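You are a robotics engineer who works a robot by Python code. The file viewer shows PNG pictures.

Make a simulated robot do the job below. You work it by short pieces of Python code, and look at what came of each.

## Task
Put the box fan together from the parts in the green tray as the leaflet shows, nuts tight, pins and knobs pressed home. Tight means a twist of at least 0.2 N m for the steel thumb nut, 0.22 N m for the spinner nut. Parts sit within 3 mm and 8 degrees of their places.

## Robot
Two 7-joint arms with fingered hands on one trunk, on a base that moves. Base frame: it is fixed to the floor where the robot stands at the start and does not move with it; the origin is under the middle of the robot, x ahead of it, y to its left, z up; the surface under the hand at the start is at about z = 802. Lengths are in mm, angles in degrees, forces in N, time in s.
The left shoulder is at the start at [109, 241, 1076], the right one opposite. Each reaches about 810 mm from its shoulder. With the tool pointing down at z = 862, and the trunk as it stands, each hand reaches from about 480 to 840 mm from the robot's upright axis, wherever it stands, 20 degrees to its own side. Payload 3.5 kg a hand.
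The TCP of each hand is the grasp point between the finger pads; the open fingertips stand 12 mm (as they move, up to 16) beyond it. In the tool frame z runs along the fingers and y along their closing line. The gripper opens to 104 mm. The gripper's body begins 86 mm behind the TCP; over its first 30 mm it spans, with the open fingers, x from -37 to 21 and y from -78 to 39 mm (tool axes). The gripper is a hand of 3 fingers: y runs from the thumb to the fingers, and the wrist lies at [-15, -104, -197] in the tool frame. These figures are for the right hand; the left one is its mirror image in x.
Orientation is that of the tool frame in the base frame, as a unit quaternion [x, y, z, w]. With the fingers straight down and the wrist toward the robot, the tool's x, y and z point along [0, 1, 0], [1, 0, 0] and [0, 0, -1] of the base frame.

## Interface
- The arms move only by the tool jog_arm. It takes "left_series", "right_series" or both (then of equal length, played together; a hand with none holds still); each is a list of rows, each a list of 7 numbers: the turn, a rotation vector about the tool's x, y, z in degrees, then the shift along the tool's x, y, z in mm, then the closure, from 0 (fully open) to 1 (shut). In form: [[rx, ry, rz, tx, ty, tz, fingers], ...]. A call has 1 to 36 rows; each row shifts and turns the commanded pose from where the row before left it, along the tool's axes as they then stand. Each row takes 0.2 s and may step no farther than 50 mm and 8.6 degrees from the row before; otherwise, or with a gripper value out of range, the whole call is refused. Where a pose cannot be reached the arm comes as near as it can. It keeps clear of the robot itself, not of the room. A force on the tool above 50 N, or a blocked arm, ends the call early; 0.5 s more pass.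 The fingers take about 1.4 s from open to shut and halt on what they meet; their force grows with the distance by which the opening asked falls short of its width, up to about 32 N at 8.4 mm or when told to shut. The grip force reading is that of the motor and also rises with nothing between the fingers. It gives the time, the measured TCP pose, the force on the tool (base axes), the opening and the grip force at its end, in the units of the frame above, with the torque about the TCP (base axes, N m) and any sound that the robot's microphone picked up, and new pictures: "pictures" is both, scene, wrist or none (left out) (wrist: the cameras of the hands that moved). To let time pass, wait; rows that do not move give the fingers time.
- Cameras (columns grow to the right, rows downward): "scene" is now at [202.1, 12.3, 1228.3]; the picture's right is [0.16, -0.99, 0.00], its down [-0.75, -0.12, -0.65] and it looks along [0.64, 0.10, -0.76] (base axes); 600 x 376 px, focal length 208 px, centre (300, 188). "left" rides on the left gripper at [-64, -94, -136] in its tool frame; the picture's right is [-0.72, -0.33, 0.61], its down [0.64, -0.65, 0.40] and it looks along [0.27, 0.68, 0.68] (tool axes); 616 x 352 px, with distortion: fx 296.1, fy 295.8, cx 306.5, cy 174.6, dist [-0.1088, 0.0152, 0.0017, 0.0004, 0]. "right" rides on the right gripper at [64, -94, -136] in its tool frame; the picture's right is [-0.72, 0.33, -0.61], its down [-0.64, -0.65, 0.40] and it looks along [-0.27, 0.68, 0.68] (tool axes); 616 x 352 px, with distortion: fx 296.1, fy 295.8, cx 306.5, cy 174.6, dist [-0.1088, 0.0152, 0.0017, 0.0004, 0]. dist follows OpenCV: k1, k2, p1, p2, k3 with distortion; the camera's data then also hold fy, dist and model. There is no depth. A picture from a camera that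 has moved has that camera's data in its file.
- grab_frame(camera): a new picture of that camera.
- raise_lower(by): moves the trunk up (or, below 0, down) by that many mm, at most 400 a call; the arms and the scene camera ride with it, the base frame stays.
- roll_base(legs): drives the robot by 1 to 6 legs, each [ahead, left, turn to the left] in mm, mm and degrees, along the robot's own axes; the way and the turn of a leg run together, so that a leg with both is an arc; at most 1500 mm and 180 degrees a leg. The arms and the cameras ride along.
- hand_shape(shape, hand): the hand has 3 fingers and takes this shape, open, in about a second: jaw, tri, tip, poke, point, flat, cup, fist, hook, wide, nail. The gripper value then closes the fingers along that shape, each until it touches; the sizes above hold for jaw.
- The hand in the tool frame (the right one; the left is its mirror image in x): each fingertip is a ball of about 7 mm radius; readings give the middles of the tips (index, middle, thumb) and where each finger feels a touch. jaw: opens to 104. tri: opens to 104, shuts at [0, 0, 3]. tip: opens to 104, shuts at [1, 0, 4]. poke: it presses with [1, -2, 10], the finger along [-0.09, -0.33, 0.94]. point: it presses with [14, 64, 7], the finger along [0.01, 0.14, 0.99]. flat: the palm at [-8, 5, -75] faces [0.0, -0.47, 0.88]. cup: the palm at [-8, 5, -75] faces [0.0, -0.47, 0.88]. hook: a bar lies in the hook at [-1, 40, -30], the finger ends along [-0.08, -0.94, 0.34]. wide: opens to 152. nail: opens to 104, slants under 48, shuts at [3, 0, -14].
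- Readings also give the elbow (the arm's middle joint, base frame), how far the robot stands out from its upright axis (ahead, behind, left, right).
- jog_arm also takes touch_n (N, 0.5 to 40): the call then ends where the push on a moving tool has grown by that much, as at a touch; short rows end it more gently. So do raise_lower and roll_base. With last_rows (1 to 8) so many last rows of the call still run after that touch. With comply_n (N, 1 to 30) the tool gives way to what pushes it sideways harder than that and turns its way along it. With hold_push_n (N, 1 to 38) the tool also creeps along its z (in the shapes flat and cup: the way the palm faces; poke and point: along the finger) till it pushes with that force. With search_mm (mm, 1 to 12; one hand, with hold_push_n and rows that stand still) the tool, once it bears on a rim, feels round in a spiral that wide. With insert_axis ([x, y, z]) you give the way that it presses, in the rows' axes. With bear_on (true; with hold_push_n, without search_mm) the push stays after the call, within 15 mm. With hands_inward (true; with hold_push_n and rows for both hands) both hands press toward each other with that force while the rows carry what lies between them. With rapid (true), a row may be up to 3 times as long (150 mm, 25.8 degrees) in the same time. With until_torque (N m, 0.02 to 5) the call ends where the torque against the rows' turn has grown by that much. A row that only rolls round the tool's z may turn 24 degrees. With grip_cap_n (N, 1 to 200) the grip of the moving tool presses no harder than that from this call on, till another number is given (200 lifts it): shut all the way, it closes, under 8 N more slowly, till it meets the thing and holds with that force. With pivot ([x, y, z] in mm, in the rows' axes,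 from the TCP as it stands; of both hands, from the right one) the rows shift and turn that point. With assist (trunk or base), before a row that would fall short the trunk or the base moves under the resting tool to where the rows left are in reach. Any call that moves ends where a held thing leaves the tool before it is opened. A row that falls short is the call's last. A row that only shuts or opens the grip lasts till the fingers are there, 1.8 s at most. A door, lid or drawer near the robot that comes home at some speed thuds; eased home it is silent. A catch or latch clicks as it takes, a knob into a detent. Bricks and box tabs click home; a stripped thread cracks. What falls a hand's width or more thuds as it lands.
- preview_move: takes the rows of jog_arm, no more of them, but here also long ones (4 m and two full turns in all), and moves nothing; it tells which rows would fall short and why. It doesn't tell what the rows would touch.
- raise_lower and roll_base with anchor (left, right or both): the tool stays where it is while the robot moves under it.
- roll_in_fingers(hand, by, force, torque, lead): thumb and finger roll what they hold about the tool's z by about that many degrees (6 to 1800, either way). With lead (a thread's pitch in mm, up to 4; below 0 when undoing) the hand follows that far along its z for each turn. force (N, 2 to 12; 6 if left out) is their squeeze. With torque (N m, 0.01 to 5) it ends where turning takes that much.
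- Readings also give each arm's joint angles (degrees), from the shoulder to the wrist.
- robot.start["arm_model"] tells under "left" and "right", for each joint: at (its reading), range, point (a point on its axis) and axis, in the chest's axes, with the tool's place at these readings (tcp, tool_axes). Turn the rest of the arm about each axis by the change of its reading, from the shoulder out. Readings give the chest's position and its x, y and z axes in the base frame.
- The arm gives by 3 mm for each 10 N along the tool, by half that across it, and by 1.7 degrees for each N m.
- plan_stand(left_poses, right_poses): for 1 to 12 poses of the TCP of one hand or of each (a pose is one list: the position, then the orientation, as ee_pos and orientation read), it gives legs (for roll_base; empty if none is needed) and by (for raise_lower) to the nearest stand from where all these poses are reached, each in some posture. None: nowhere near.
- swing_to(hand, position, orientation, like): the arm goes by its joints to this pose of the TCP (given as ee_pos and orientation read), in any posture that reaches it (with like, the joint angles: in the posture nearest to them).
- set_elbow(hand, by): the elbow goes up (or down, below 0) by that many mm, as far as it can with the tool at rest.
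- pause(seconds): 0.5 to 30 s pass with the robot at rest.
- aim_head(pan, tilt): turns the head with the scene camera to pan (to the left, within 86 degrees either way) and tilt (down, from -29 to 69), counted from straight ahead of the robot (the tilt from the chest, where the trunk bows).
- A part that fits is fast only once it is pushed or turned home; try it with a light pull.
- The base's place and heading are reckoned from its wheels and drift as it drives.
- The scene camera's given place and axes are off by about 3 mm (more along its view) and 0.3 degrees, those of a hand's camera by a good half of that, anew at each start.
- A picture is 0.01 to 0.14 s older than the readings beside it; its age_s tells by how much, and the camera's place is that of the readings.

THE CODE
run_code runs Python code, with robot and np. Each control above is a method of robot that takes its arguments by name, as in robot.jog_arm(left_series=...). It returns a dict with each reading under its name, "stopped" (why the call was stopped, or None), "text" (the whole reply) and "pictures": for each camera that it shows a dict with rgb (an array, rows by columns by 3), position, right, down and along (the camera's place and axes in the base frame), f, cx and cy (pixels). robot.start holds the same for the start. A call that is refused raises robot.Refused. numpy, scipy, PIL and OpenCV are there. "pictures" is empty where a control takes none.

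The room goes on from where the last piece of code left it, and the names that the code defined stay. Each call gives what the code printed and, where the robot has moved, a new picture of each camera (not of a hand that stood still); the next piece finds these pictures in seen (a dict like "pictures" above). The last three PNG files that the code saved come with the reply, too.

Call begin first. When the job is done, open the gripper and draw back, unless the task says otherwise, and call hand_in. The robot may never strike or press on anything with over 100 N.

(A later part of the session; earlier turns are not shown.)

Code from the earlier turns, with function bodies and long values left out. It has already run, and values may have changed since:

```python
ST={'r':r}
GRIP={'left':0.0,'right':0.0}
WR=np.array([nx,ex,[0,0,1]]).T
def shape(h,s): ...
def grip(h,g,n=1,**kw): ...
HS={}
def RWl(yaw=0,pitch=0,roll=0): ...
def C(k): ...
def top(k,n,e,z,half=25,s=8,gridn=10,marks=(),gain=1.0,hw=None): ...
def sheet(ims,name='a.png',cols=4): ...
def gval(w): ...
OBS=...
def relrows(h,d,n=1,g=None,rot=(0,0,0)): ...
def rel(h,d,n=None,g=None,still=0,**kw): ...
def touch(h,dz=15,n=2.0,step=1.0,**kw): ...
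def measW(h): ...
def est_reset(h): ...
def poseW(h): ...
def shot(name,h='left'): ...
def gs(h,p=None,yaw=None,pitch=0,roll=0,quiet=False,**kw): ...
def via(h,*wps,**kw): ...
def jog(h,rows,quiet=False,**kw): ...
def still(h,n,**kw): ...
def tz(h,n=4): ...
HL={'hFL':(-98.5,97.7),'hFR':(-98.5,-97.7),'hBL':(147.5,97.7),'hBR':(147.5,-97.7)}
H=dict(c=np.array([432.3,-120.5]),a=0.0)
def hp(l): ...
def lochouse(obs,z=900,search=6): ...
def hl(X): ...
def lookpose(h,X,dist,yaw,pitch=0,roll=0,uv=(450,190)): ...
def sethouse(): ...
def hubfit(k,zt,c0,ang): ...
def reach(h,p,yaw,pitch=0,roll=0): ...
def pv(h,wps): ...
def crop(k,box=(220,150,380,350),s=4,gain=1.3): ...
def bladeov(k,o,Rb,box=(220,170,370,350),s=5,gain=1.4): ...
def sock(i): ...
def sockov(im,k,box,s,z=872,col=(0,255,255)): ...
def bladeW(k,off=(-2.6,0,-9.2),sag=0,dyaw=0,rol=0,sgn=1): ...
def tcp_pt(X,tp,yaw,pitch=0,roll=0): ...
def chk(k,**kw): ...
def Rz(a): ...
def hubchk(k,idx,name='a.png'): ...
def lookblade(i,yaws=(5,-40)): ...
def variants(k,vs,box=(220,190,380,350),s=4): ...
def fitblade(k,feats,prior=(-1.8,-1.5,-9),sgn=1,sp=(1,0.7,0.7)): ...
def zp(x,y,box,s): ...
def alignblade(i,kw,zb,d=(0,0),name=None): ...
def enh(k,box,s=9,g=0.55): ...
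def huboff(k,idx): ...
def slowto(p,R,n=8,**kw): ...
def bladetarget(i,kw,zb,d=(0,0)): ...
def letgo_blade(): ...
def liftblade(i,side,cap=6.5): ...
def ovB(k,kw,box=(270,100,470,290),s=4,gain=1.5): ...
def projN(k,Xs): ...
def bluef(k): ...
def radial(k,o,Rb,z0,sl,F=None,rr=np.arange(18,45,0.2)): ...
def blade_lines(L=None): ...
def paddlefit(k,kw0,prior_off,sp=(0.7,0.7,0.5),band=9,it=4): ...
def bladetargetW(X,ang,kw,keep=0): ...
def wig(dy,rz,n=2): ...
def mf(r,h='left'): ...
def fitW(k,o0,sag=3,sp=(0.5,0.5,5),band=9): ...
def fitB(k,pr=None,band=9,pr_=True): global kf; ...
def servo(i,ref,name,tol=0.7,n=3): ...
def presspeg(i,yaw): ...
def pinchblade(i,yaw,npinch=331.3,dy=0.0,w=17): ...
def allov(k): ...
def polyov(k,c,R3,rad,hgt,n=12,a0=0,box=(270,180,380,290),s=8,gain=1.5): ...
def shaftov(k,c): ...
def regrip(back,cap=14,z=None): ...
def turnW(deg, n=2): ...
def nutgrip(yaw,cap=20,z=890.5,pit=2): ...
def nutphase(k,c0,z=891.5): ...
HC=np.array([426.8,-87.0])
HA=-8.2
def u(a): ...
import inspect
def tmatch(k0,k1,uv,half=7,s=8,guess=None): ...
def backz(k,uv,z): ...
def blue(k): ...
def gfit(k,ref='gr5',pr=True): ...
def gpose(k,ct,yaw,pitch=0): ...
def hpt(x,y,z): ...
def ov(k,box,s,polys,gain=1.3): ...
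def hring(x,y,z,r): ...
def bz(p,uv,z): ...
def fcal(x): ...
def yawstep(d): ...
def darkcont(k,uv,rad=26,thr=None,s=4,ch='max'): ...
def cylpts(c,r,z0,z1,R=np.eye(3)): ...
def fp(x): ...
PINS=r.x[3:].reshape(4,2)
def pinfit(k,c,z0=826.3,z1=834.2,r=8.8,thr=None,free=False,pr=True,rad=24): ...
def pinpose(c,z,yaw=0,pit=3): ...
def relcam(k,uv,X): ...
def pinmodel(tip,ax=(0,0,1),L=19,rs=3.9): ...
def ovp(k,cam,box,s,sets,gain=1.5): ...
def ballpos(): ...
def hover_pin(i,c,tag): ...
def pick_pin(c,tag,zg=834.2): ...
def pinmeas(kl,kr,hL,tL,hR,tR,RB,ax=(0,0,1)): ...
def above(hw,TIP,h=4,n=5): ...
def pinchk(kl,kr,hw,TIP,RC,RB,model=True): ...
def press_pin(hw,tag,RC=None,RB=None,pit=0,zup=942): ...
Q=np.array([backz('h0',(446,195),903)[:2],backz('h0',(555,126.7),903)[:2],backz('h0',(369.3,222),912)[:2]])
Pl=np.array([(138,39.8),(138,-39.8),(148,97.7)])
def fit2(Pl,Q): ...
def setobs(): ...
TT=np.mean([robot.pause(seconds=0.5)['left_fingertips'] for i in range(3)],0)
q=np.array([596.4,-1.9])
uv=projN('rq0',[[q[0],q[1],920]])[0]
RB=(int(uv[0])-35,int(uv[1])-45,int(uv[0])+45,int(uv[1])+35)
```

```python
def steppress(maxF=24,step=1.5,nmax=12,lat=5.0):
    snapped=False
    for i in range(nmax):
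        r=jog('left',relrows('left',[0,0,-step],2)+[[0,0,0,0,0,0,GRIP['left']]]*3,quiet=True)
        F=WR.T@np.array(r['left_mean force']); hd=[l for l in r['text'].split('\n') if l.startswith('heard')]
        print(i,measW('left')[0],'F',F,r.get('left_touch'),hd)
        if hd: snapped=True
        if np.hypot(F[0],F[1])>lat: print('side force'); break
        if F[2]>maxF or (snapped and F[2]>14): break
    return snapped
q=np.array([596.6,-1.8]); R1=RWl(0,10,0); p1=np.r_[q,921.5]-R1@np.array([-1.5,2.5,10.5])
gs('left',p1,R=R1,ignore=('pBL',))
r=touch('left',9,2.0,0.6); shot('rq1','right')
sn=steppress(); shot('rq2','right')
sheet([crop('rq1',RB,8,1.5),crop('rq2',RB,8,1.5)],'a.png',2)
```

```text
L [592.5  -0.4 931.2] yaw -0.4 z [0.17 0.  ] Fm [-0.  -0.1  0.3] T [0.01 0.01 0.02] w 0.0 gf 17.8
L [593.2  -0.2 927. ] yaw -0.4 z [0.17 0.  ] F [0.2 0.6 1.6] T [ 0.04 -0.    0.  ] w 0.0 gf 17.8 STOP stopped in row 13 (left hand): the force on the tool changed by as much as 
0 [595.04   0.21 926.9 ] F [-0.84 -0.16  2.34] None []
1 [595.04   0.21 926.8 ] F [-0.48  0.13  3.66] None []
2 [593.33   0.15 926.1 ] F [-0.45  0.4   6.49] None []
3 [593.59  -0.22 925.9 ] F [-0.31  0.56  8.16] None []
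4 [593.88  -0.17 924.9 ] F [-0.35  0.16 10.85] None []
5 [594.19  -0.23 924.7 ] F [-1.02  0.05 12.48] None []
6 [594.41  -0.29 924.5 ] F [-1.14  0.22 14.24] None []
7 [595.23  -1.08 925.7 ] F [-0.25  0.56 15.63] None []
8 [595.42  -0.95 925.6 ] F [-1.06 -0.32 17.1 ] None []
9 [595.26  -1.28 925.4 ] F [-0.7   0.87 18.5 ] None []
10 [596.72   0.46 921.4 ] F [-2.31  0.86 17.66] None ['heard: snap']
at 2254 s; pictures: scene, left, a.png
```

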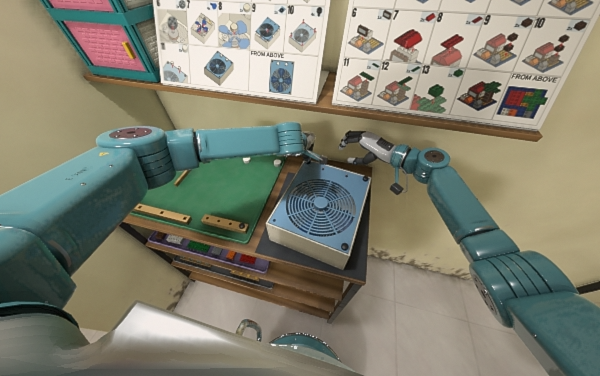

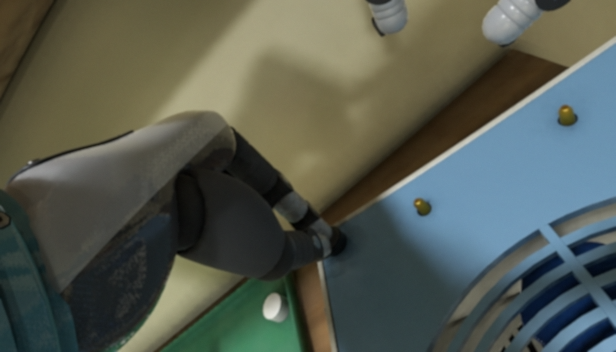

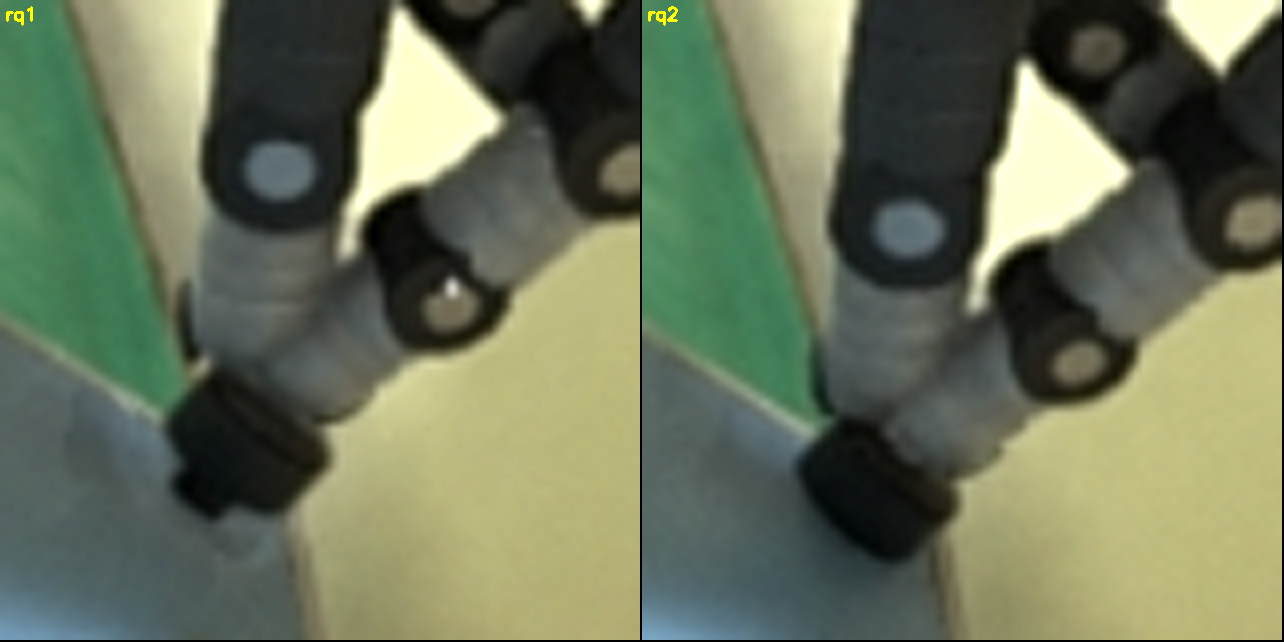

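```python
rel('left',[0,0,14],n=14,still=2); est_reset('left')
gs('left',(585,0,945),0,10,0)
shot('q3'); shot('rq3','right')
sheet([crop('q3',(310,205,390,285),8,1.8),crop('rq3',RB,8,1.5)],'a.png',2)
OBS['pBL']=('c',*hp(HL['hBL']),9,912)
via('left',((520,40,962),0,5,0),((400,170,965),0,0,0))
shape('left','tri'); grip('left',gval(30),grip_cap_n=5,quiet=True)
p,R=pinpose((349.7,165),880); gs('left',p,R=R); shot('p3a'); c3=pinfit('p3a',PINS[3])
p,R=pinpose((349.7,170),855); gs('left',p,R=R); shot('p3b'); c3=pinfit('p3b',PINS[3])
```

```text
L [594.5  -0.1 925.2] yaw -0.4 z [0.17 0.  ] Fm [ 0.1 -0.2 -0. ] T [-0.01 -0.02  0.01] w 0.0 gf 17.9
L [585.7   1.1 944.4] yaw 0.1 z [0.17 0.  ] Fm [-0.4  0.2 -0.2] T [-0.02  0.02  0.03] w 0.0 gf 17.7
L [399.4 171.1 965.6] yaw 0.1 z [-0.  0.] Fm [-0.2  0.3 -0.1] T [-0.01  0.01 -0.01] w 0.0 gf 17.2
L [349.9 163.9 879.5] yaw -0.0 z [ 0.05 -0.01] Fm [-0.1 -0.3 -0.1] T [ 0.04 -0.04 -0.01] w 30.8 gf 0.1
pinfit p3a (np.float64(3.592845655856797), array([355.15, 146.32,   6.84]), 60)
L [351.5 169.9 855. ] yaw -0.0 z [ 0.06 -0.  ] Fm [ 0.2 -0.1 -0. ] T [-0.01 -0.    0.04] w 30.8 gf 0.0
pinfit p3b (np.float64(4.788741922121986), array([354.53, 146.93,   6.38]), 70)
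at 2267 s; pictures: scene, left, a.png
```

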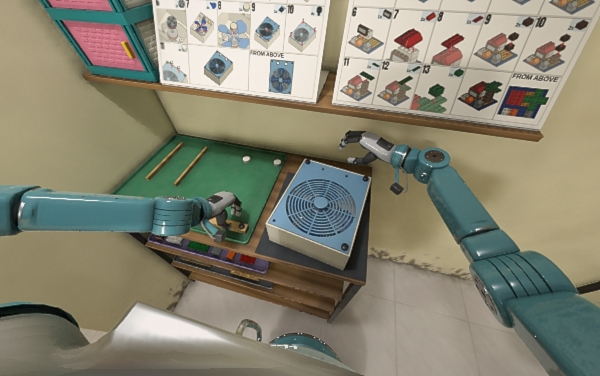

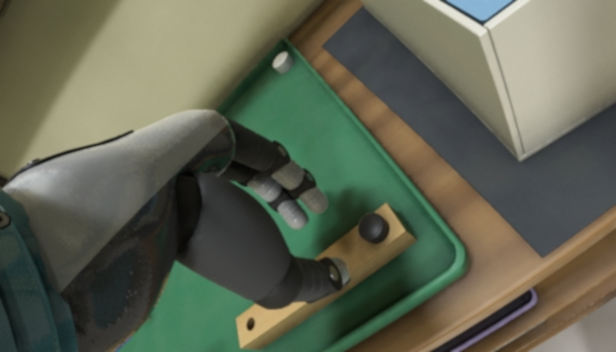

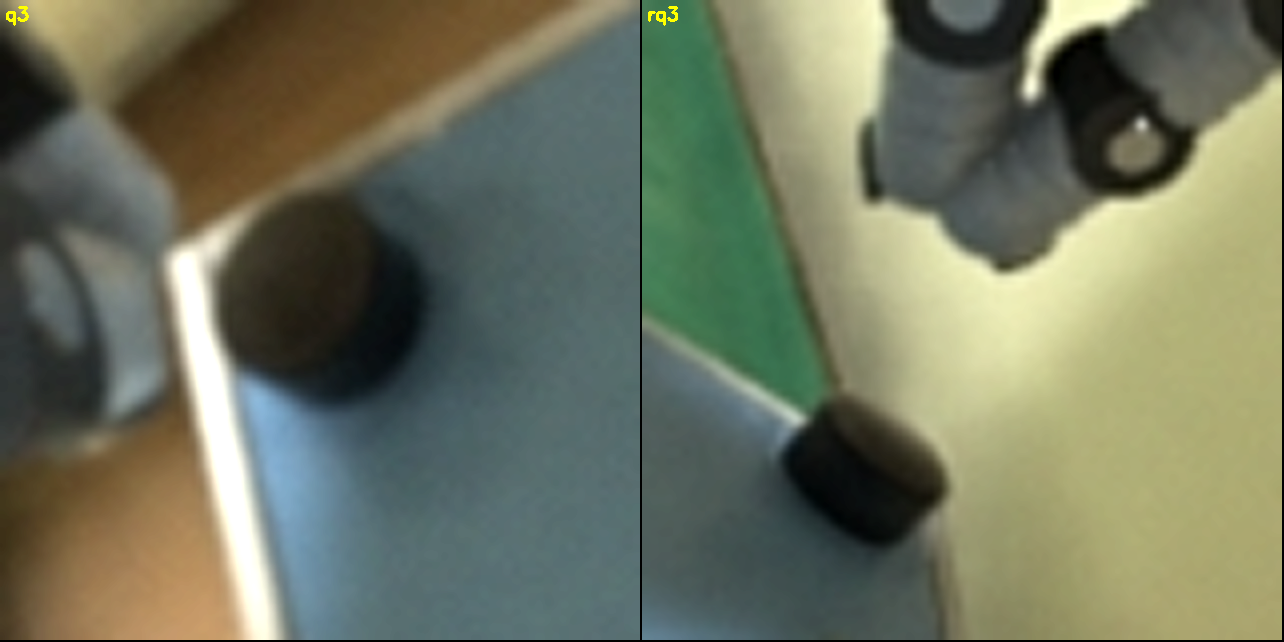

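```python
M=[cylpts([349.4,143.9,0],8.8,826.3,834.2)]
uv=projN('p3b',[[349.4,143.9,830]])[0]; B=(int(uv[0])-35,int(uv[1])-35,int(uv[0])+35,int(uv[1])+35)
uv=projN('p3a',[[349.4,143.9,830]])[0]; B2=(int(uv[0])-35,int(uv[1])-35,int(uv[0])+35,int(uv[1])+35)
sheet([ovp('p3a',C('p3a'),B2,8,M,2),ovp('p3b',C('p3b'),B,8,M,2)],'a.png',2)
```

```text
at 2267 s; pictures: a.png
```

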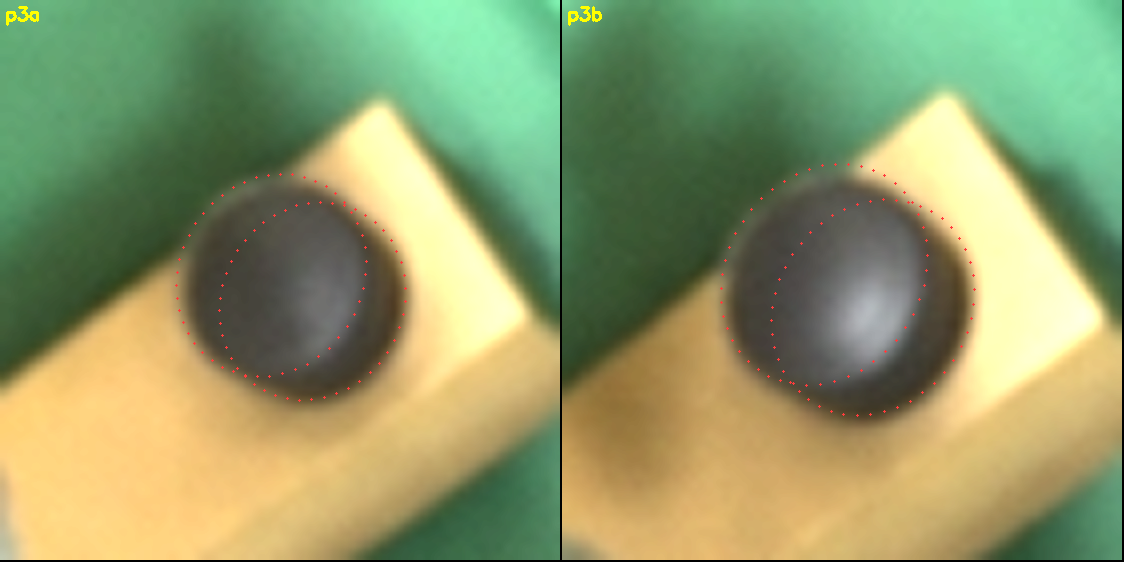

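```python
c=np.array([348.8,144.0]); p,R=pinpose(c,855); gs('left',p,R=R,ignore=('pins',)); shot('p3b2')
pick_pin(c,'p3',834.0)
```

```text
L [350.8 143.3 855.2] yaw 0.0 z [0.06 0.  ] Fm [-0.2 -0.4 -0. ] T [-0.01 -0.03 -0.02] w 30.8 gf 0.1
L [350.9 143.9 834.3] yaw 0.0 z [0.05 0.01] Fm [ 0.1 -0.5  0.2] T [-0.01  0.01 -0.01] w 30.8 gf 0.0
L [350.7 144.3 834.3] yaw 0.0 z [0.05 0.01] Fm [-0.1 -0.1  0.2] T [ 0.01 -0.02 -0.01] w 24.8 gf 0.1
L [350.7 144.3 834.3] yaw 0.0 z [0.05 0.01] Fm [-0.8  0.5  2.2] T [0.04 0.03 0.  ] w 9.9 gf 5.2
    left_touch: [[-5.9, 7.2, 3.7], [3.6, 10.2, 11.2], [0.2, -10.1, 4.9]]
L [351.4 144.1 843.6] yaw 0.0 z [0.05 0.01] F [-0.5 -0.8  0. ] T [ 0.01 -0.01  0.02] w 11.1 gf 3.8
    left_touch: [[-7.5, 6.9, 4.2], [3.9, 7.0, 2.4], [-1.0, -9.1, 4.5]]
at 2279 s; pictures: scene, left, a.png
```

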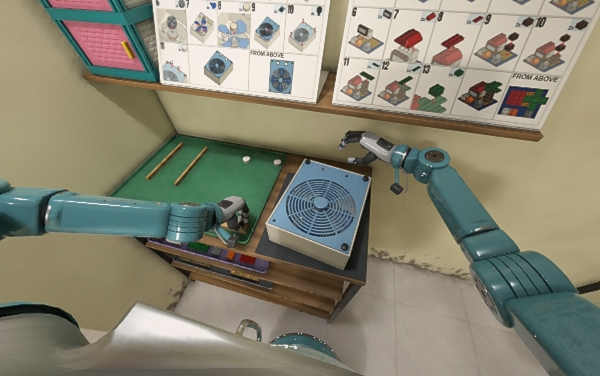

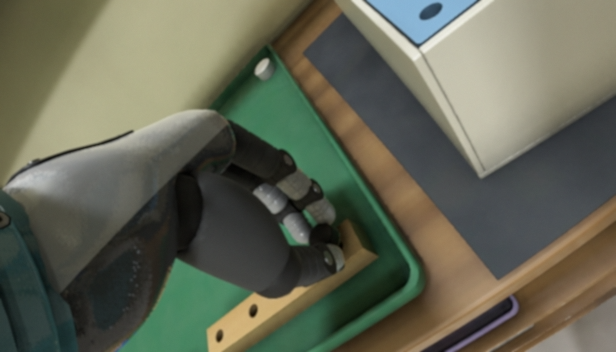

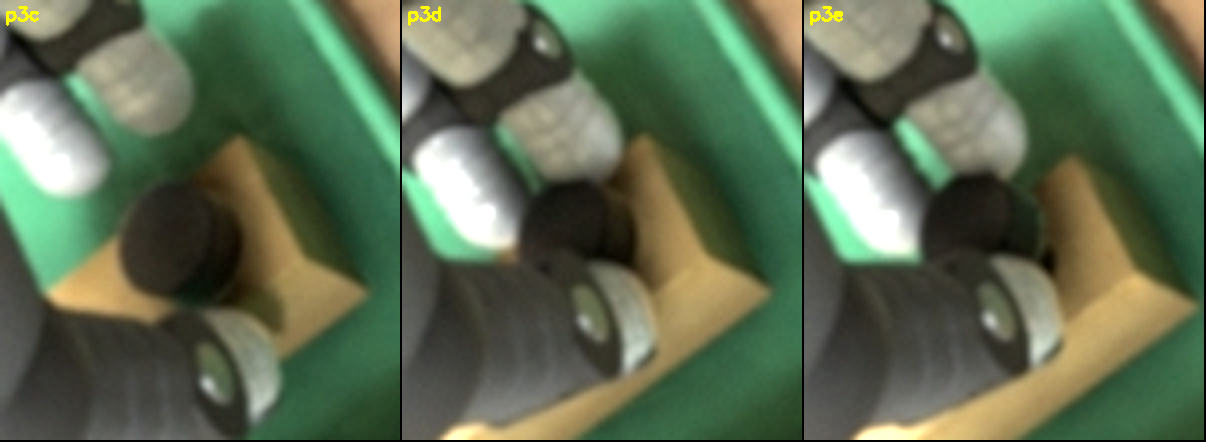

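```python
rel('left',[0,0,22],n=8,still=2); shot('p3f')
q=hp(HL['hFL']); print(q)
for cand in (((q[0]+35,q[1]-125,972),65,45,0),((q[0]+50,q[1]-125,972),60,45,0),((q[0]+70,q[1]-125,975),65,45,0)):
    t=pv('right',[((520,-130,985),65,45,0),cand]); print(cand,t[:150])
    if t.startswith('every'): break
else: raise RuntimeError('no pose')
via('right',((520,-130,985),65,45,0),cand)
via('left',((365,130,955),0,1,0),((q[0]+1,q[1],946),0,1,0),step=20)
shot('p3g'); shot('r3g','right')
uv=projN('r3g',[[q[0],q[1],915]])[0]; print(uv); RB=(int(uv[0])-35,int(uv[1])-45,int(uv[0])+45,int(uv[1])+35); print(RB)
sheet([crop('p3g',(300,215,380,295),8,1.5),crop('r3g',RB,8,1.5)],'a.png',2)
```

```text
L [351.7 144.  865.5] yaw 0.0 z [0.05 0.  ] Fm [0.3 0.4 0. ] T [0.01 0.01 0.01] w 11.1 gf 3.8
    left_touch: [[-7.1, 7.1, 3.3], [4.1, 7.3, 3.3], [-1.2, -8.7, 4.3]]
[352.76  32.06]
((np.float64(387.7558071927537), np.float64(-92.94225923938214), 972), 65, 45, 0) every row is in reach
R [387.8 -93.3 973.6] yaw 65.1 z [0.3  0.64] Fm [ 0.1 -0.  -0.1] T [-0.    0.02 -0.03] w 32.8 gf 0.0
    left_touch: [[-6.1, 7.5, 3.9], [5.4, 7.0, 2.3], [-1.2, -9.1, 4.4]]
L [354.5  32.7 945.9] yaw 0.1 z [0.02 0.  ] Fm [-0.1  0.4 -0.1] T [-0.02 -0.01  0.01] w 12.2 gf 3.5
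    left_touch: [[-6.3, 6.2, 3.5], [4.9, 7.0, 3.4], [-1.2, -9.3, 2.5]]
[159.35 181.73]
(124, 136, 204, 216)
at 2287 s; pictures: scene, right, left, a.png
```

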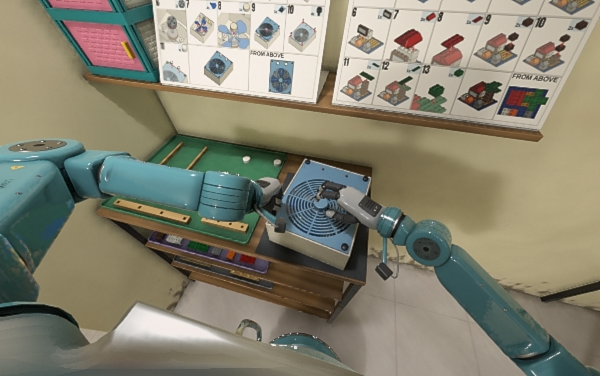

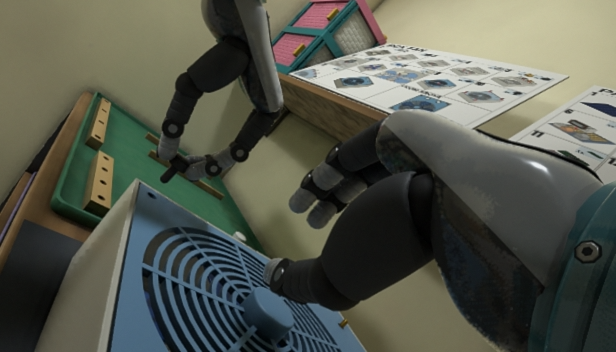

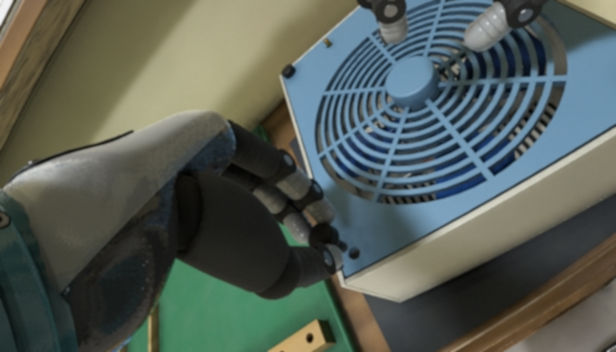

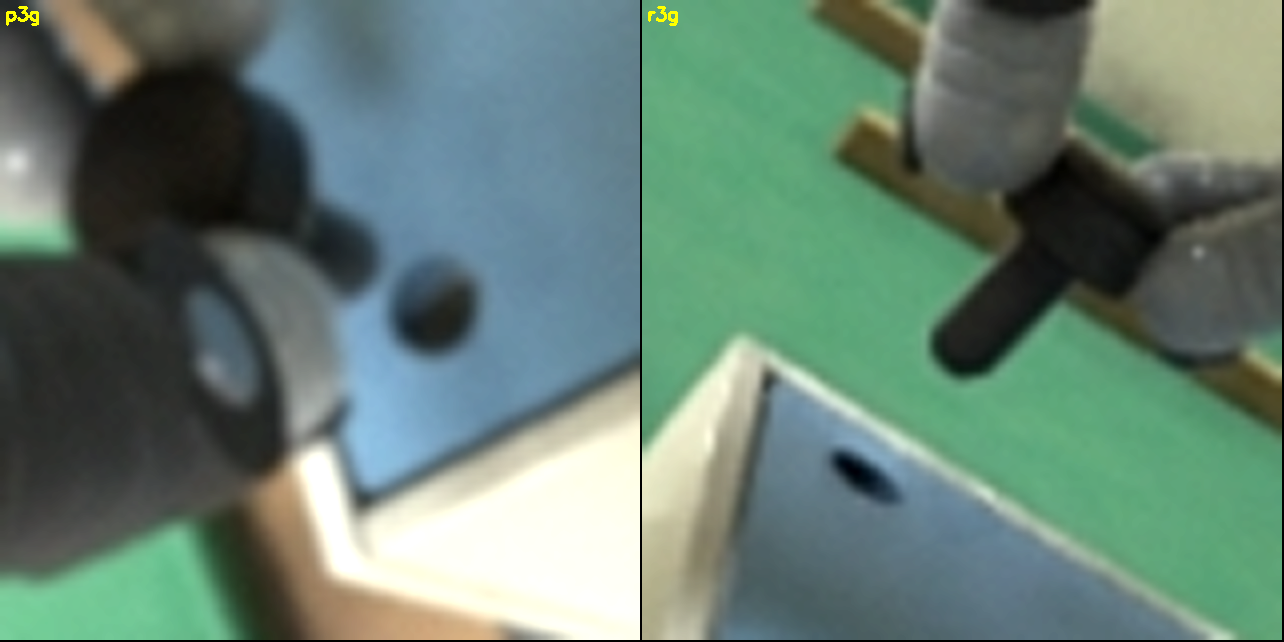

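```python
hw,RC,TIP=pinmeas('p3g','r3g',(353.7,252.7),(342.9,247.3),(151.6,195.2),(162.4,180.8),RB)
import shutil; shutil.copy('a.png','b.png')
above(hw,TIP,4); pinchk('p3h','r3h',hw,TIP,RC,RB)
```

```text
hole [354.43  32.74 903.  ] [-96.93  98.61] tip-hole [-1.24 -1.15 16.43] [0.1, 0.1] tool [-1.19 -1.09 26.25]
L [354.9  34.2 933.4] yaw 0.1 z [0.02 0.  ] Fm [-0.1  0.1 -0.2] T [0.02 0.03 0.06] w 12.2 gf 3.1
    left_touch: [[-6.5, 6.9, 3.9], [5.2, 6.5, 2.7], [-0.6, -8.9, 3.1]]
tip-hole [-0.7   0.54  4.19]
at 2289 s; pictures: scene, left, b.png, a.png
```

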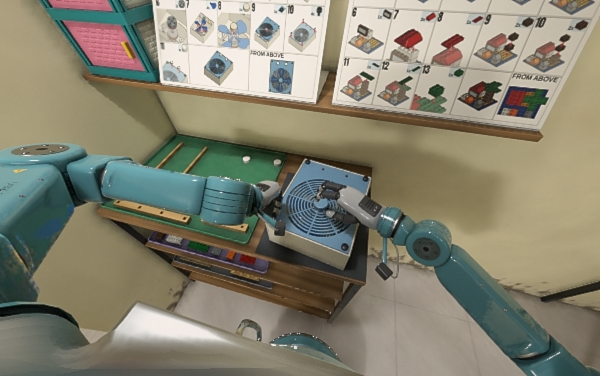

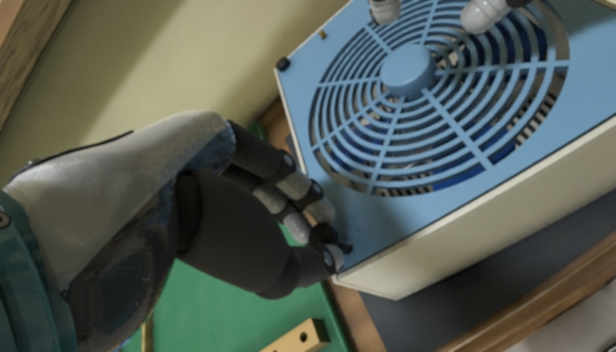

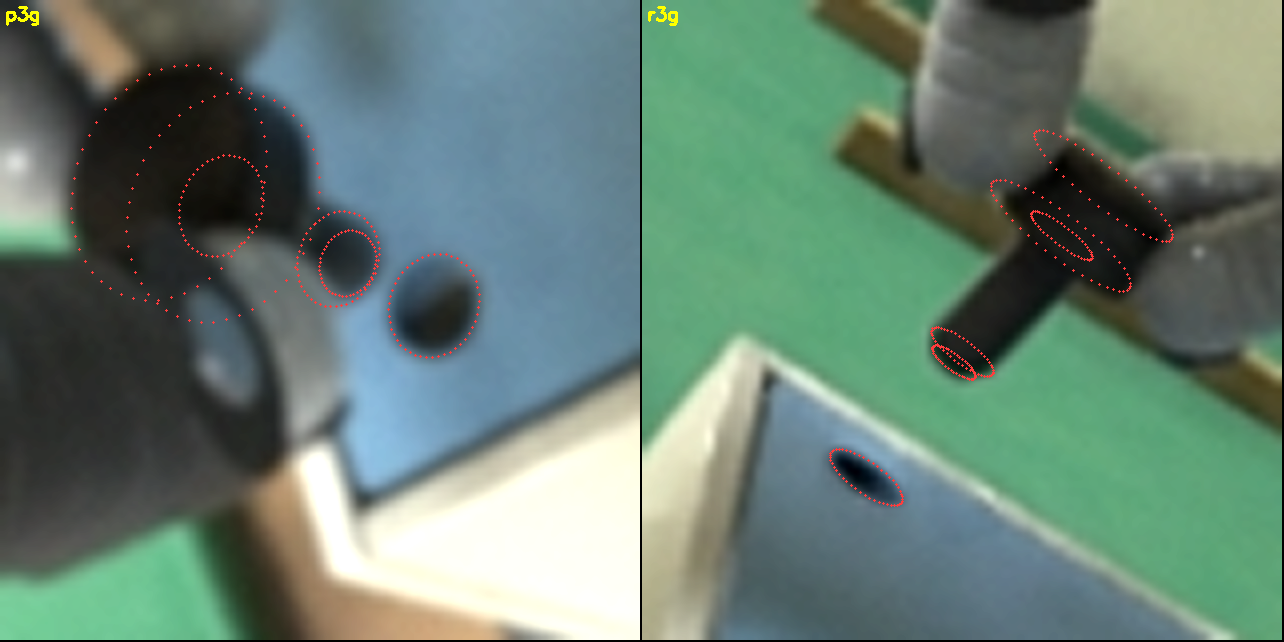

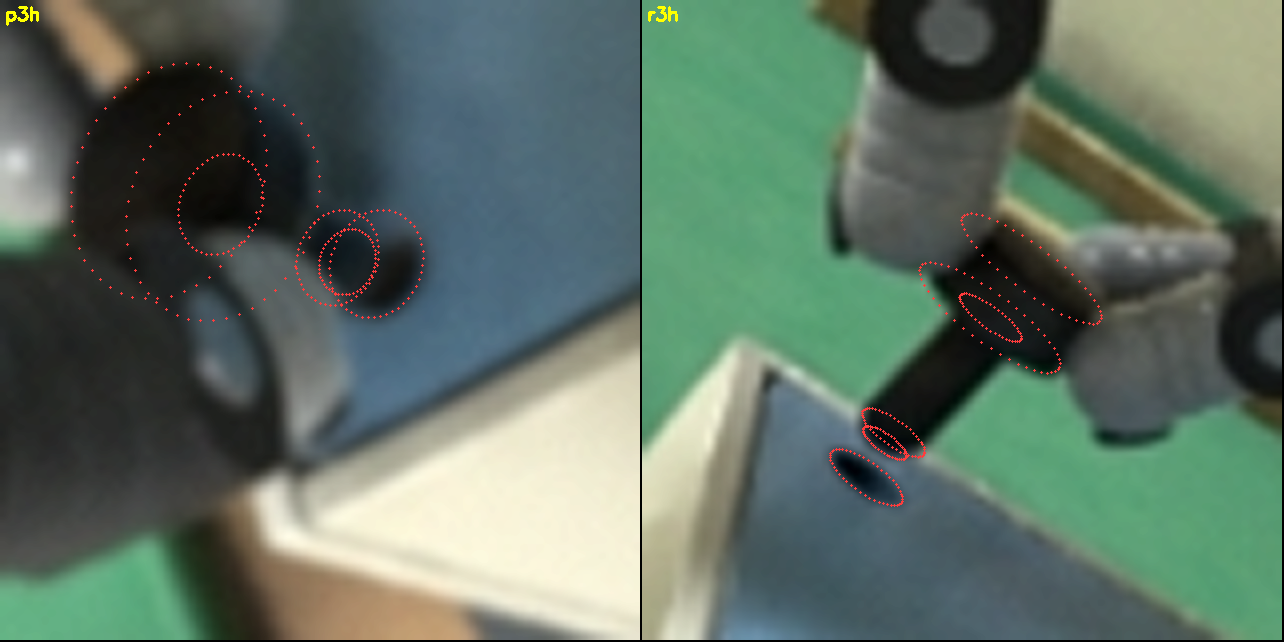

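```python
R1=RWl(0,3.2,0); p1=hw+[0,0,3]-R1@TIP
slowto(p1,R1,4); pinchk('p3h2','r3h2',hw,TIP,RC,RB); shutil.copy('a.png','b.png')
P,R=poseW('left'); d=hw-(P+R@TIP); rel('left',[d[0]*0.6,d[1]*0.6,0],n=1,still=1,quiet=True)
r=touch('left',15,3.0,0.7); print(tz('left',2))
pinchk('p3i','r3i',hw,TIP,RC,RB,False)
```

```text
L [353.7  33.9 932.2] yaw 0.0 z [0.05 0.  ] Fm [0.1 0.1 0.1] T [-0.02 -0.   -0.02] w 11.5 gf 3.5
    left_touch: [[-6.8, 7.1, 3.7], [4.1, 7.3, 3.5], [-2.2, -9.0, 2.4]]
tip-hole [-0.66  0.58  3.06]
L [354.   33.6 924.6] yaw 0.0 z [0.05 0.  ] F [0.1 0.  0.3] T [-0.01  0.01  0.04] w 10.0 gf 5.2 STOP stopped in row 16 (left hand): the force on the tool changed by as much as 
    left_touch: [[-6.4, 6.7, 4.0], [4.8, 7.7, 3.3], [-0.5, -9.6, 3.7]]
[-0.01 -0.01  0.01 -0.65 -0.35  0.15]
tip-hole [ 0.01 -0.22 -4.58]
at 2295 s; pictures: scene, left, b.png, a.png
```

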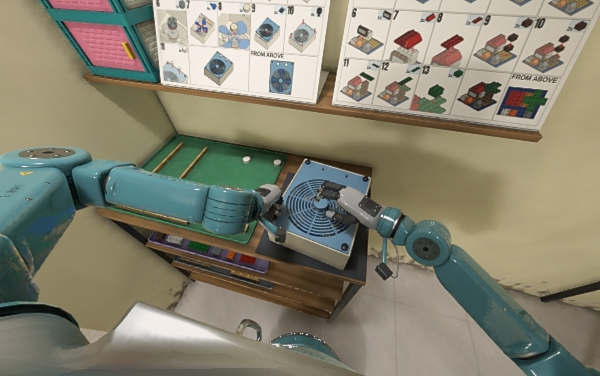

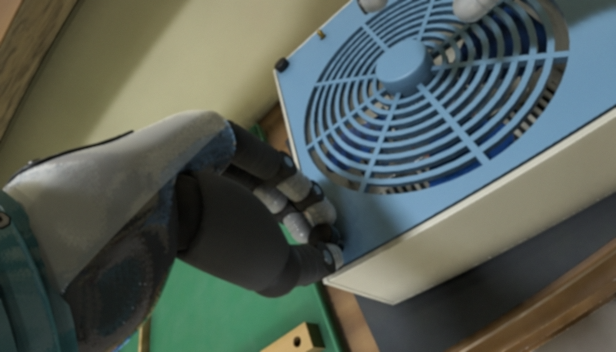

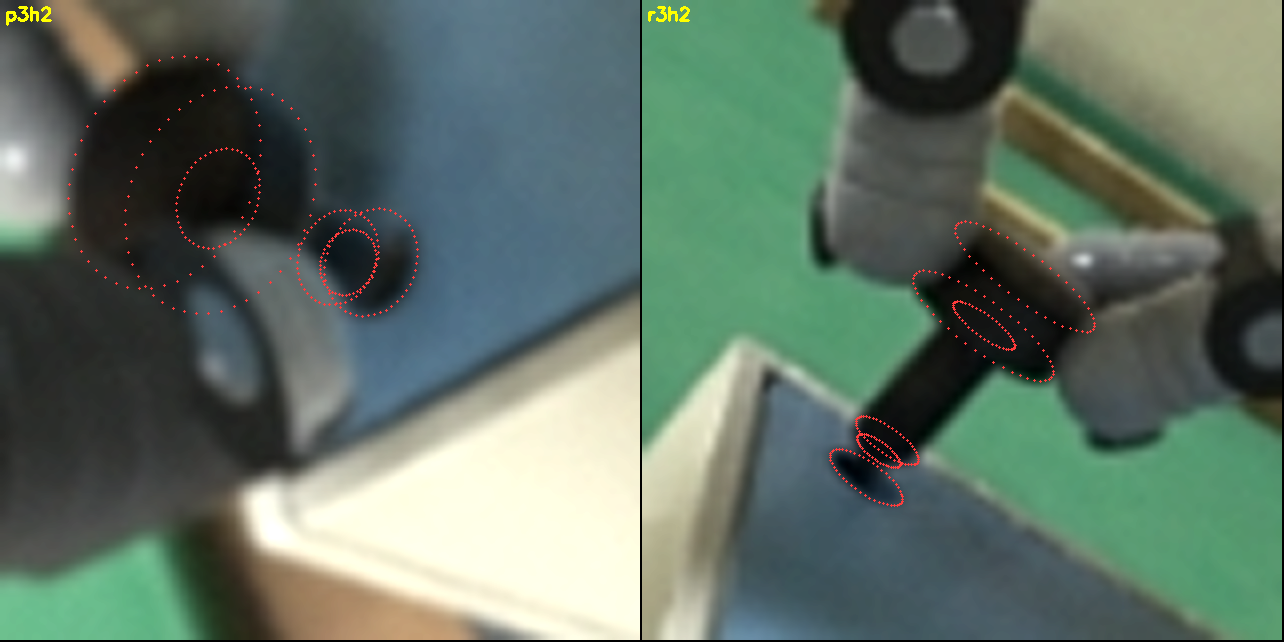

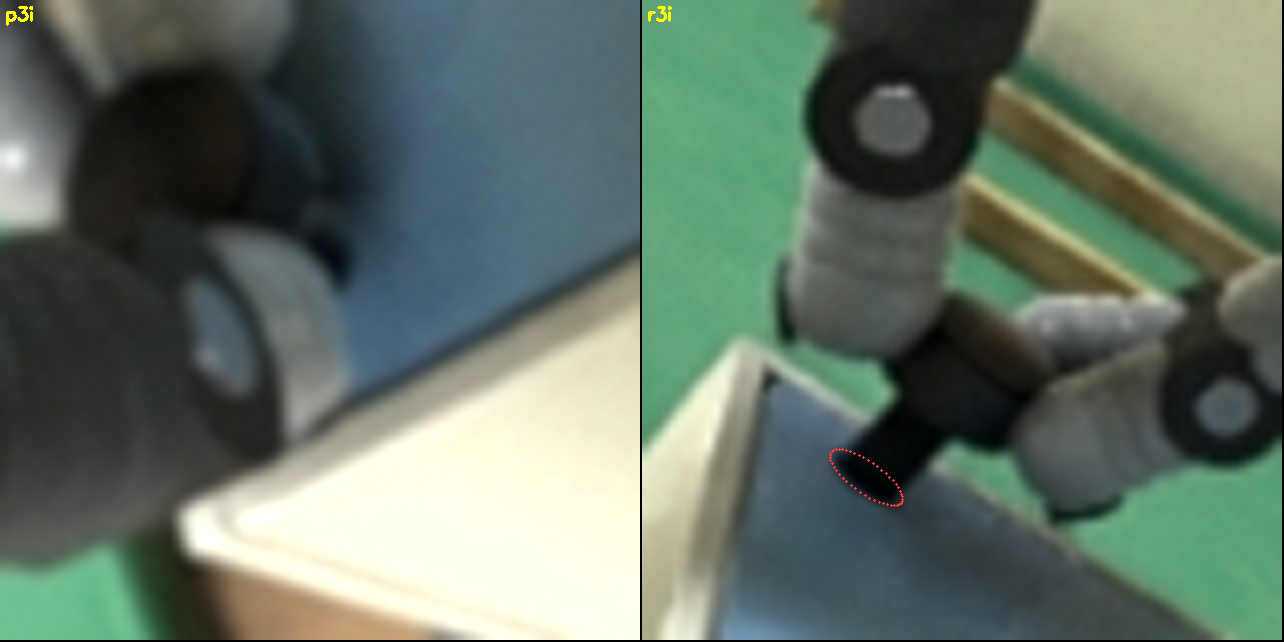

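```python
for i in range(2):
    r=still('left',10,hold_push_n=6,grip_cap_n=6); P,R=poseW('left'); print(P+R@TIP-hw)
assert poseW('left')[0][2]<920
rel('left',[0,0,1.2],n=1,still=1,quiet=True)
jog('left',[[0,0,0,0,0,0,gval(w)] for w in (16,20,25,30)],quiet=True)
P,R=poseW('left'); rel('left',[0,0,945-P[2]],n=5,touch_n=4)
shape('left','tip'); grip('left',1,grip_cap_n=18,quiet=True); still('left',3,quiet=True)
print(np.mean([robot.pause(seconds=0.5)['left_fingertips'] for i in range(3)],0))
R1=RWl(0,8,0); p1=np.r_[hw[:2],921.5]-R1@np.array([-1.5,2.0,10.5])
gs('left',p1,R=R1)
r=touch('left',9,2.0,0.6); shot('rq4','right'); shot('q4')
sheet([crop('q4',(300,205,380,285),8,1.5),crop('rq4',RB,8,1.5)],'a.png',2)
```

```text
L [355.   33.3 918.8] yaw -0.1 z [ 0.06 -0.  ] Fm [-0.6 -0.4  3.9] T [0.02 0.07 0.  ] w 10.3 gf 5.8
    left_touch: [[-6.4, 6.7, 4.5], [5.6, 7.0, 2.1], [0.5, -9.6, 4.6]]
[  0.95  -0.61 -10.43]
L [355.7  33.  916.3] yaw -0.1 z [ 0.06 -0.  ] Fm [-1.5  0.1  4.7] T [0.01 0.03 0.  ] w 10.3 gf 5.6
    left_touch: [[-5.2, 7.0, 3.8], [5.0, 7.4, 3.0], [0.7, -9.0, 4.4]]
[  1.65  -0.91 -12.93]
L [355.7  32.6 945.2] yaw -0.0 z [0.05 0.  ] F [-0.6 -0.3  0.8] T [0. 0. 0.] w 27.7 gf 0.0
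[[ -4.47  -2.37   2.13]
 [  9.2   -3.   -55.9 ]
 [  4.17  -2.23   1.2 ]]
L [351.3  33.7 931. ] yaw -0.1 z [ 0.14 -0.  ] Fm [0.1 0.1 0.2] T [-0.01 -0.02  0.  ] w 0.2 gf 18.2
L [351.   34.  927.4] yaw -0.1 z [ 0.14 -0.  ] F [-0.3  0.8  0.3] T [-0.02 -0.03  0.04] w 0.2 gf 17.7 STOP stopped in row 8 (left hand): the force on the tool changed by as much as w
at 2316 s; pictures: scene, left, a.png
```

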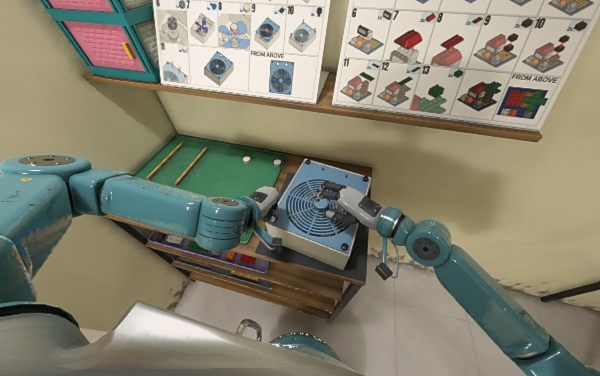

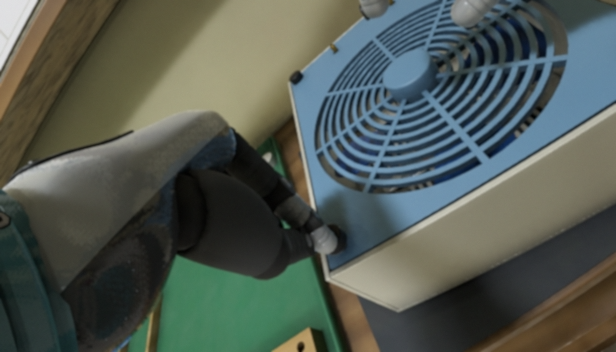

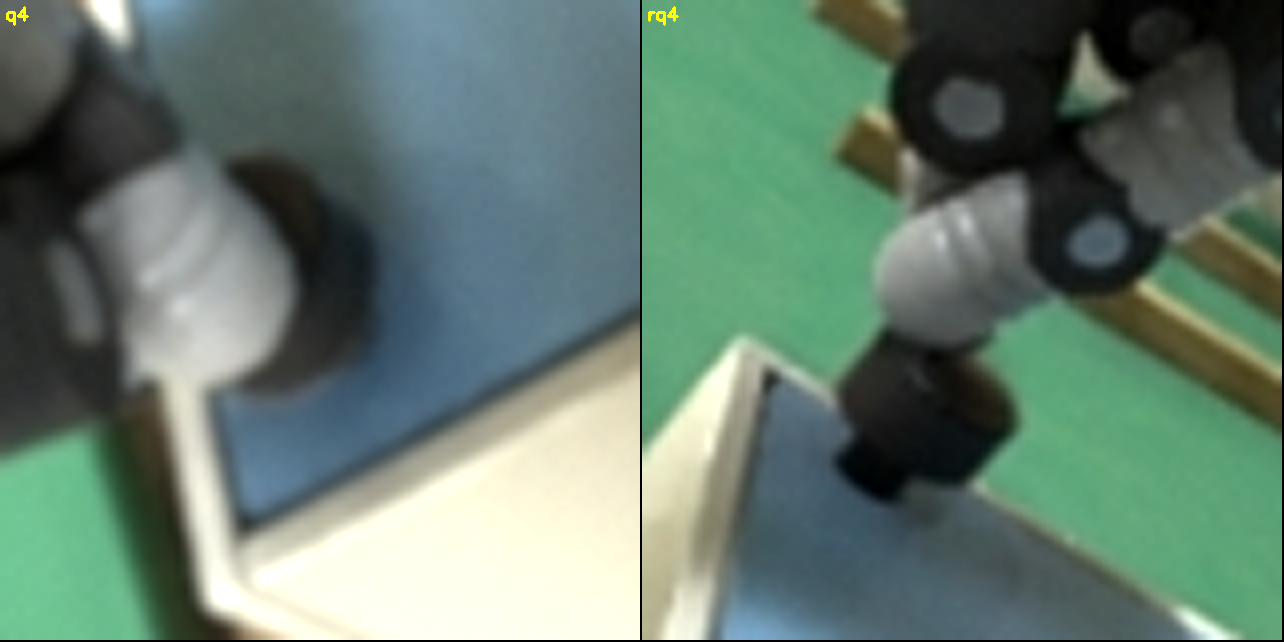

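```python
rel('left',[0,0,12],n=2,still=1,quiet=True)
def closetip(cap=9):
    for k in range(3):
        grip('left',gval(20),quiet=True); grip('left',1,grip_cap_n=5,quiet=True); still('left',3,grip_cap_n=cap,quiet=True)
        TT=np.mean([robot.pause(seconds=0.5)['left_fingertips'] for i in range(3)],0); print(TT[[0,2]].tolist(),ST['r']['left_grip_force'])
        if TT[0,1]-TT[2,1]>7: return TT
    return TT
TT=closetip()
```

```text
[[-1.8999999999999997, 6.7, 3.9], [1.0, -4.8, 2.2]] 9.5
at 2324 s; pictures: scene, left
```

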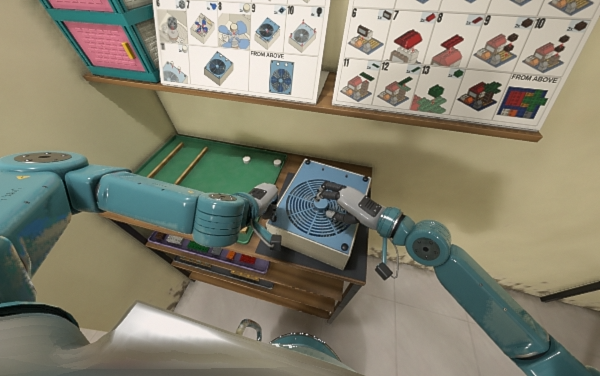

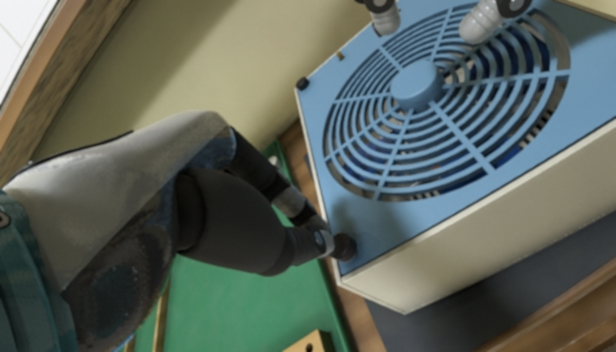

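```python
R1=RWl(0,9,0); p1=np.r_[hw[:2],921.5]-R1@np.array([-0.8,2.5,10.5])
gs('left',p1,R=R1)
r=touch('left',9,2.0,0.6); shot('rq5','right')
sn=steppress(nmax=15,maxF=26); shot('rq6','right'); print(ST['r']['left_fingertips'])
sheet([crop('rq5',RB,8,1.5),crop('rq6',RB,8,1.5)],'a.png',2)
```

```text
L [350.3  33.9 931.3] yaw -0.1 z [0.16 0.  ] Fm [-0.4 -0.2 -0.3] T [-0.01  0.01 -0.01] w 0.0 gf 9.3
L [350.2  33.9 929. ] yaw -0.1 z [0.16 0.  ] F [-0.5  0.3  0.5] T [ 0.01  0.03 -0.02] w 0.0 gf 9.3 STOP stopped in row 8 (left hand): the force on the tool changed by as much as w
0 [350.12  33.65 928.8 ] F [-0.76 -0.17  2.77] None []
1 [349.98  32.61 928.5 ] F [-1.82  0.41  6.  ] None []
2 [350.1   33.14 928.4 ] F [-1.66 -0.18  6.6 ] None []
3 [350.3   32.46 927.  ] F [-2.54 -0.63  8.66] [None, None, [0.9, -4.2, 8.0]] []
4 [350.17  33.35 926.9 ] F [-3.1   0.49 10.42] [None, None, [1.7, -3.6, 9.8]] []
5 [350.01  33.73 926.5 ] F [-3.    0.09 12.14] [None, None, [0.8, -3.9, 9.2]] []
6 [350.79  33.24 924.  ] F [-2.58  0.52  9.84] [None, None, [0.3, -3.8, 9.7]] []
7 [350.37  33.38 922.7 ] F [-1.99 -0.64  9.78] [None, None, [0.2, -2.9, 8.8]] ['heard: snap']
8 [350.38  33.28 922.5 ] F [-2.69 -0.3  12.46] [None, None, [0.4, -4.1, 8.7]] []
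9 [350.4   33.18 922.2 ] F [-2.98 -0.67 14.6 ] [None, None, [0.7, -4.1, 8.8]] []
[[-0.9, 7.1, 5.1], [9.0, -3.6, -54.5], [0.5, -3.2, 3.3]]
at 2338 s; pictures: scene, left, a.png
```

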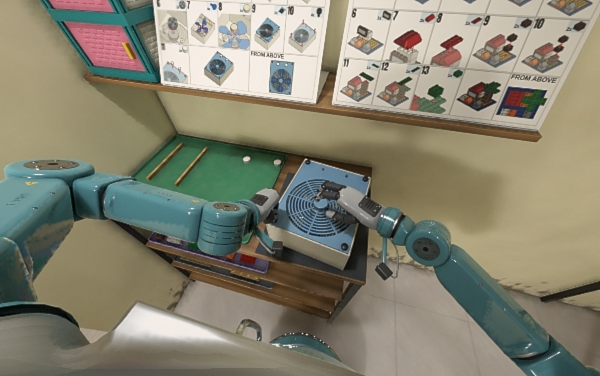

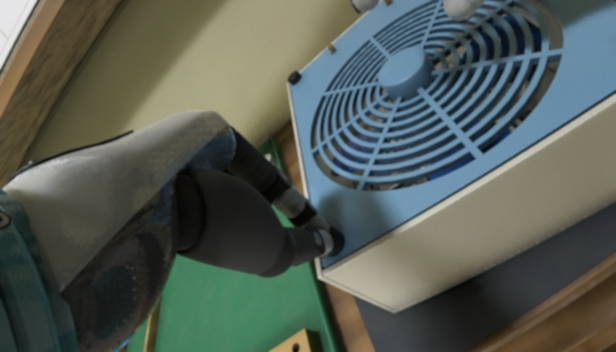

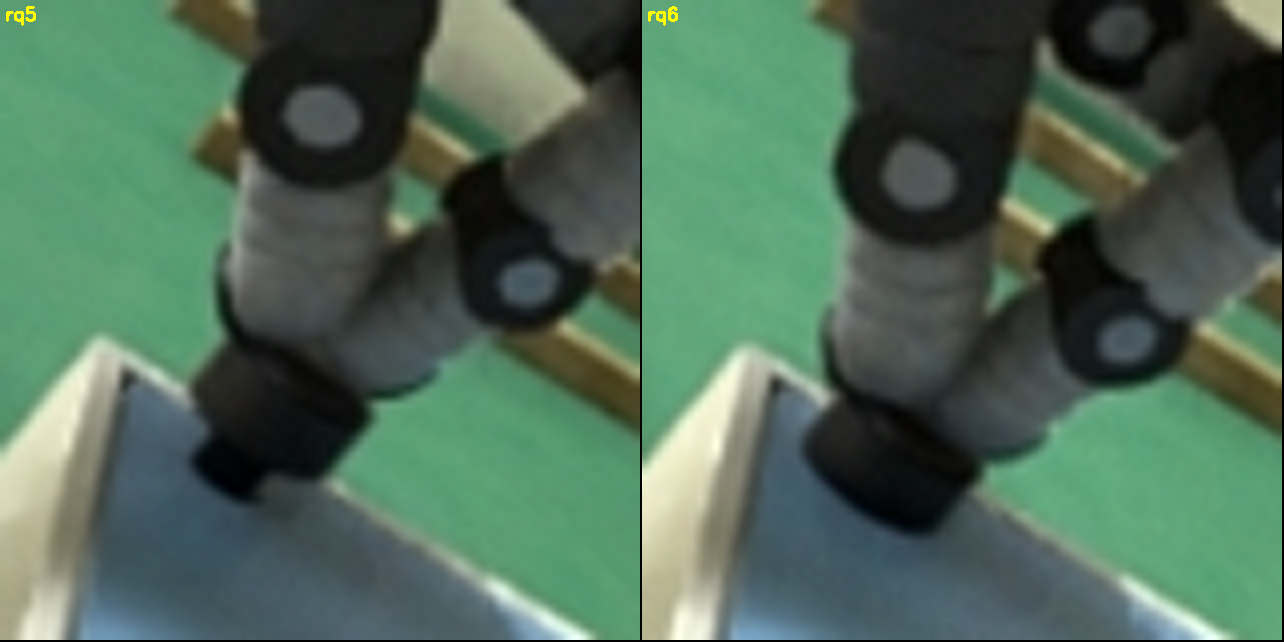

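```python
rel('left',[0,0,12],n=12,still=2); est_reset('left')
rel('left',[0,0,30],n=4,still=2); shot('q5'); shot('rq7','right')
sheet([crop('q5',(310,205,390,285),8,1.5),crop('rq7',RB,8,1.5)],'b.png',2)
OBS['pFL']=('c',*hw[:2],9,912); OBS['pins']=('b',(337,130,800),(361,280,826))
via('right',((450,-200,985),65,45,0))
shape('left','tri'); grip('left',gval(44),grip_cap_n=6,quiet=True)
p=lookpose('left',(646,265,815),175,0,5,0,(440,190)); print(p)
via('left',((420,200,960),0,0,0),((560,300,900),0,5,0),(np.r_[p[:2],max(p[2],850)],0,5,0))
shot('k0'); sheet([crop('k0',(340,20,616,270),4,1.0)],'a.png',1)
```

```text
L [351.   33.6 928. ] yaw -0.1 z [ 0.16 -0.  ] Fm [ 0.   0.  -0.4] T [-0.01  0.02 -0.01] w 0.0 gf 9.1
L [350.1  33.4 957.8] yaw -0.1 z [ 0.16 -0.  ] Fm [-0.1 -0.1 -0.1] T [ 0.    0.   -0.04] w 0.0 gf 9.0
R [ 449.6 -199.   985.6] yaw 65.2 z [0.3  0.64] Fm [-0.6  0.1  0. ] T [ 0.02 -0.02  0.  ] w 32.8 gf 0.1
[658.49 332.96 835.74]
Traceback (most recent call last):
  File "code326", line 8, in <module>
    via('left',((420,200,960),0,0,0),((560,300,900),0,5,0),(np.r_[p[:2],max(p[2],850)],0,5,0))
    ~~~^^^^^^^^^^^^^^^^^^^^^^^^^^^^^^^^^^^^^^^^^^^^^^^^^^^^^^^^^^^^^^^^^^^^^^^^^^^^^^^^^^^^^^^
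  File "code34", line 13, in via
    for w in wps: go(h,*w,quiet=True,**kw)
                  ~~^^^^^^^^^^^^^^^^^^^^^^
  File "code24", line 42, in go
    if not t.startswith('every row is in reach'): raise RuntimeError(t)
                                                  ^^^^^^^^^^^^^^^^^^^^^
RuntimeError: left hand would fall short: row 3 (row 3: the arm is stretched; short by 29.0 mm and 0.0 degrees; the last pose is in reach with the trunk moved by -150.0 mm; with assist the robot looks for a place from which the rows are in reach)
left fingertips at the last pose, as now bent (base frame): [[730.0, 218.0, 848.0], [733.0, 235.0, 848.0], [672.0, 235.0, 843.0]]
at 2350 s; pictures: scene, right, left, b.png
```

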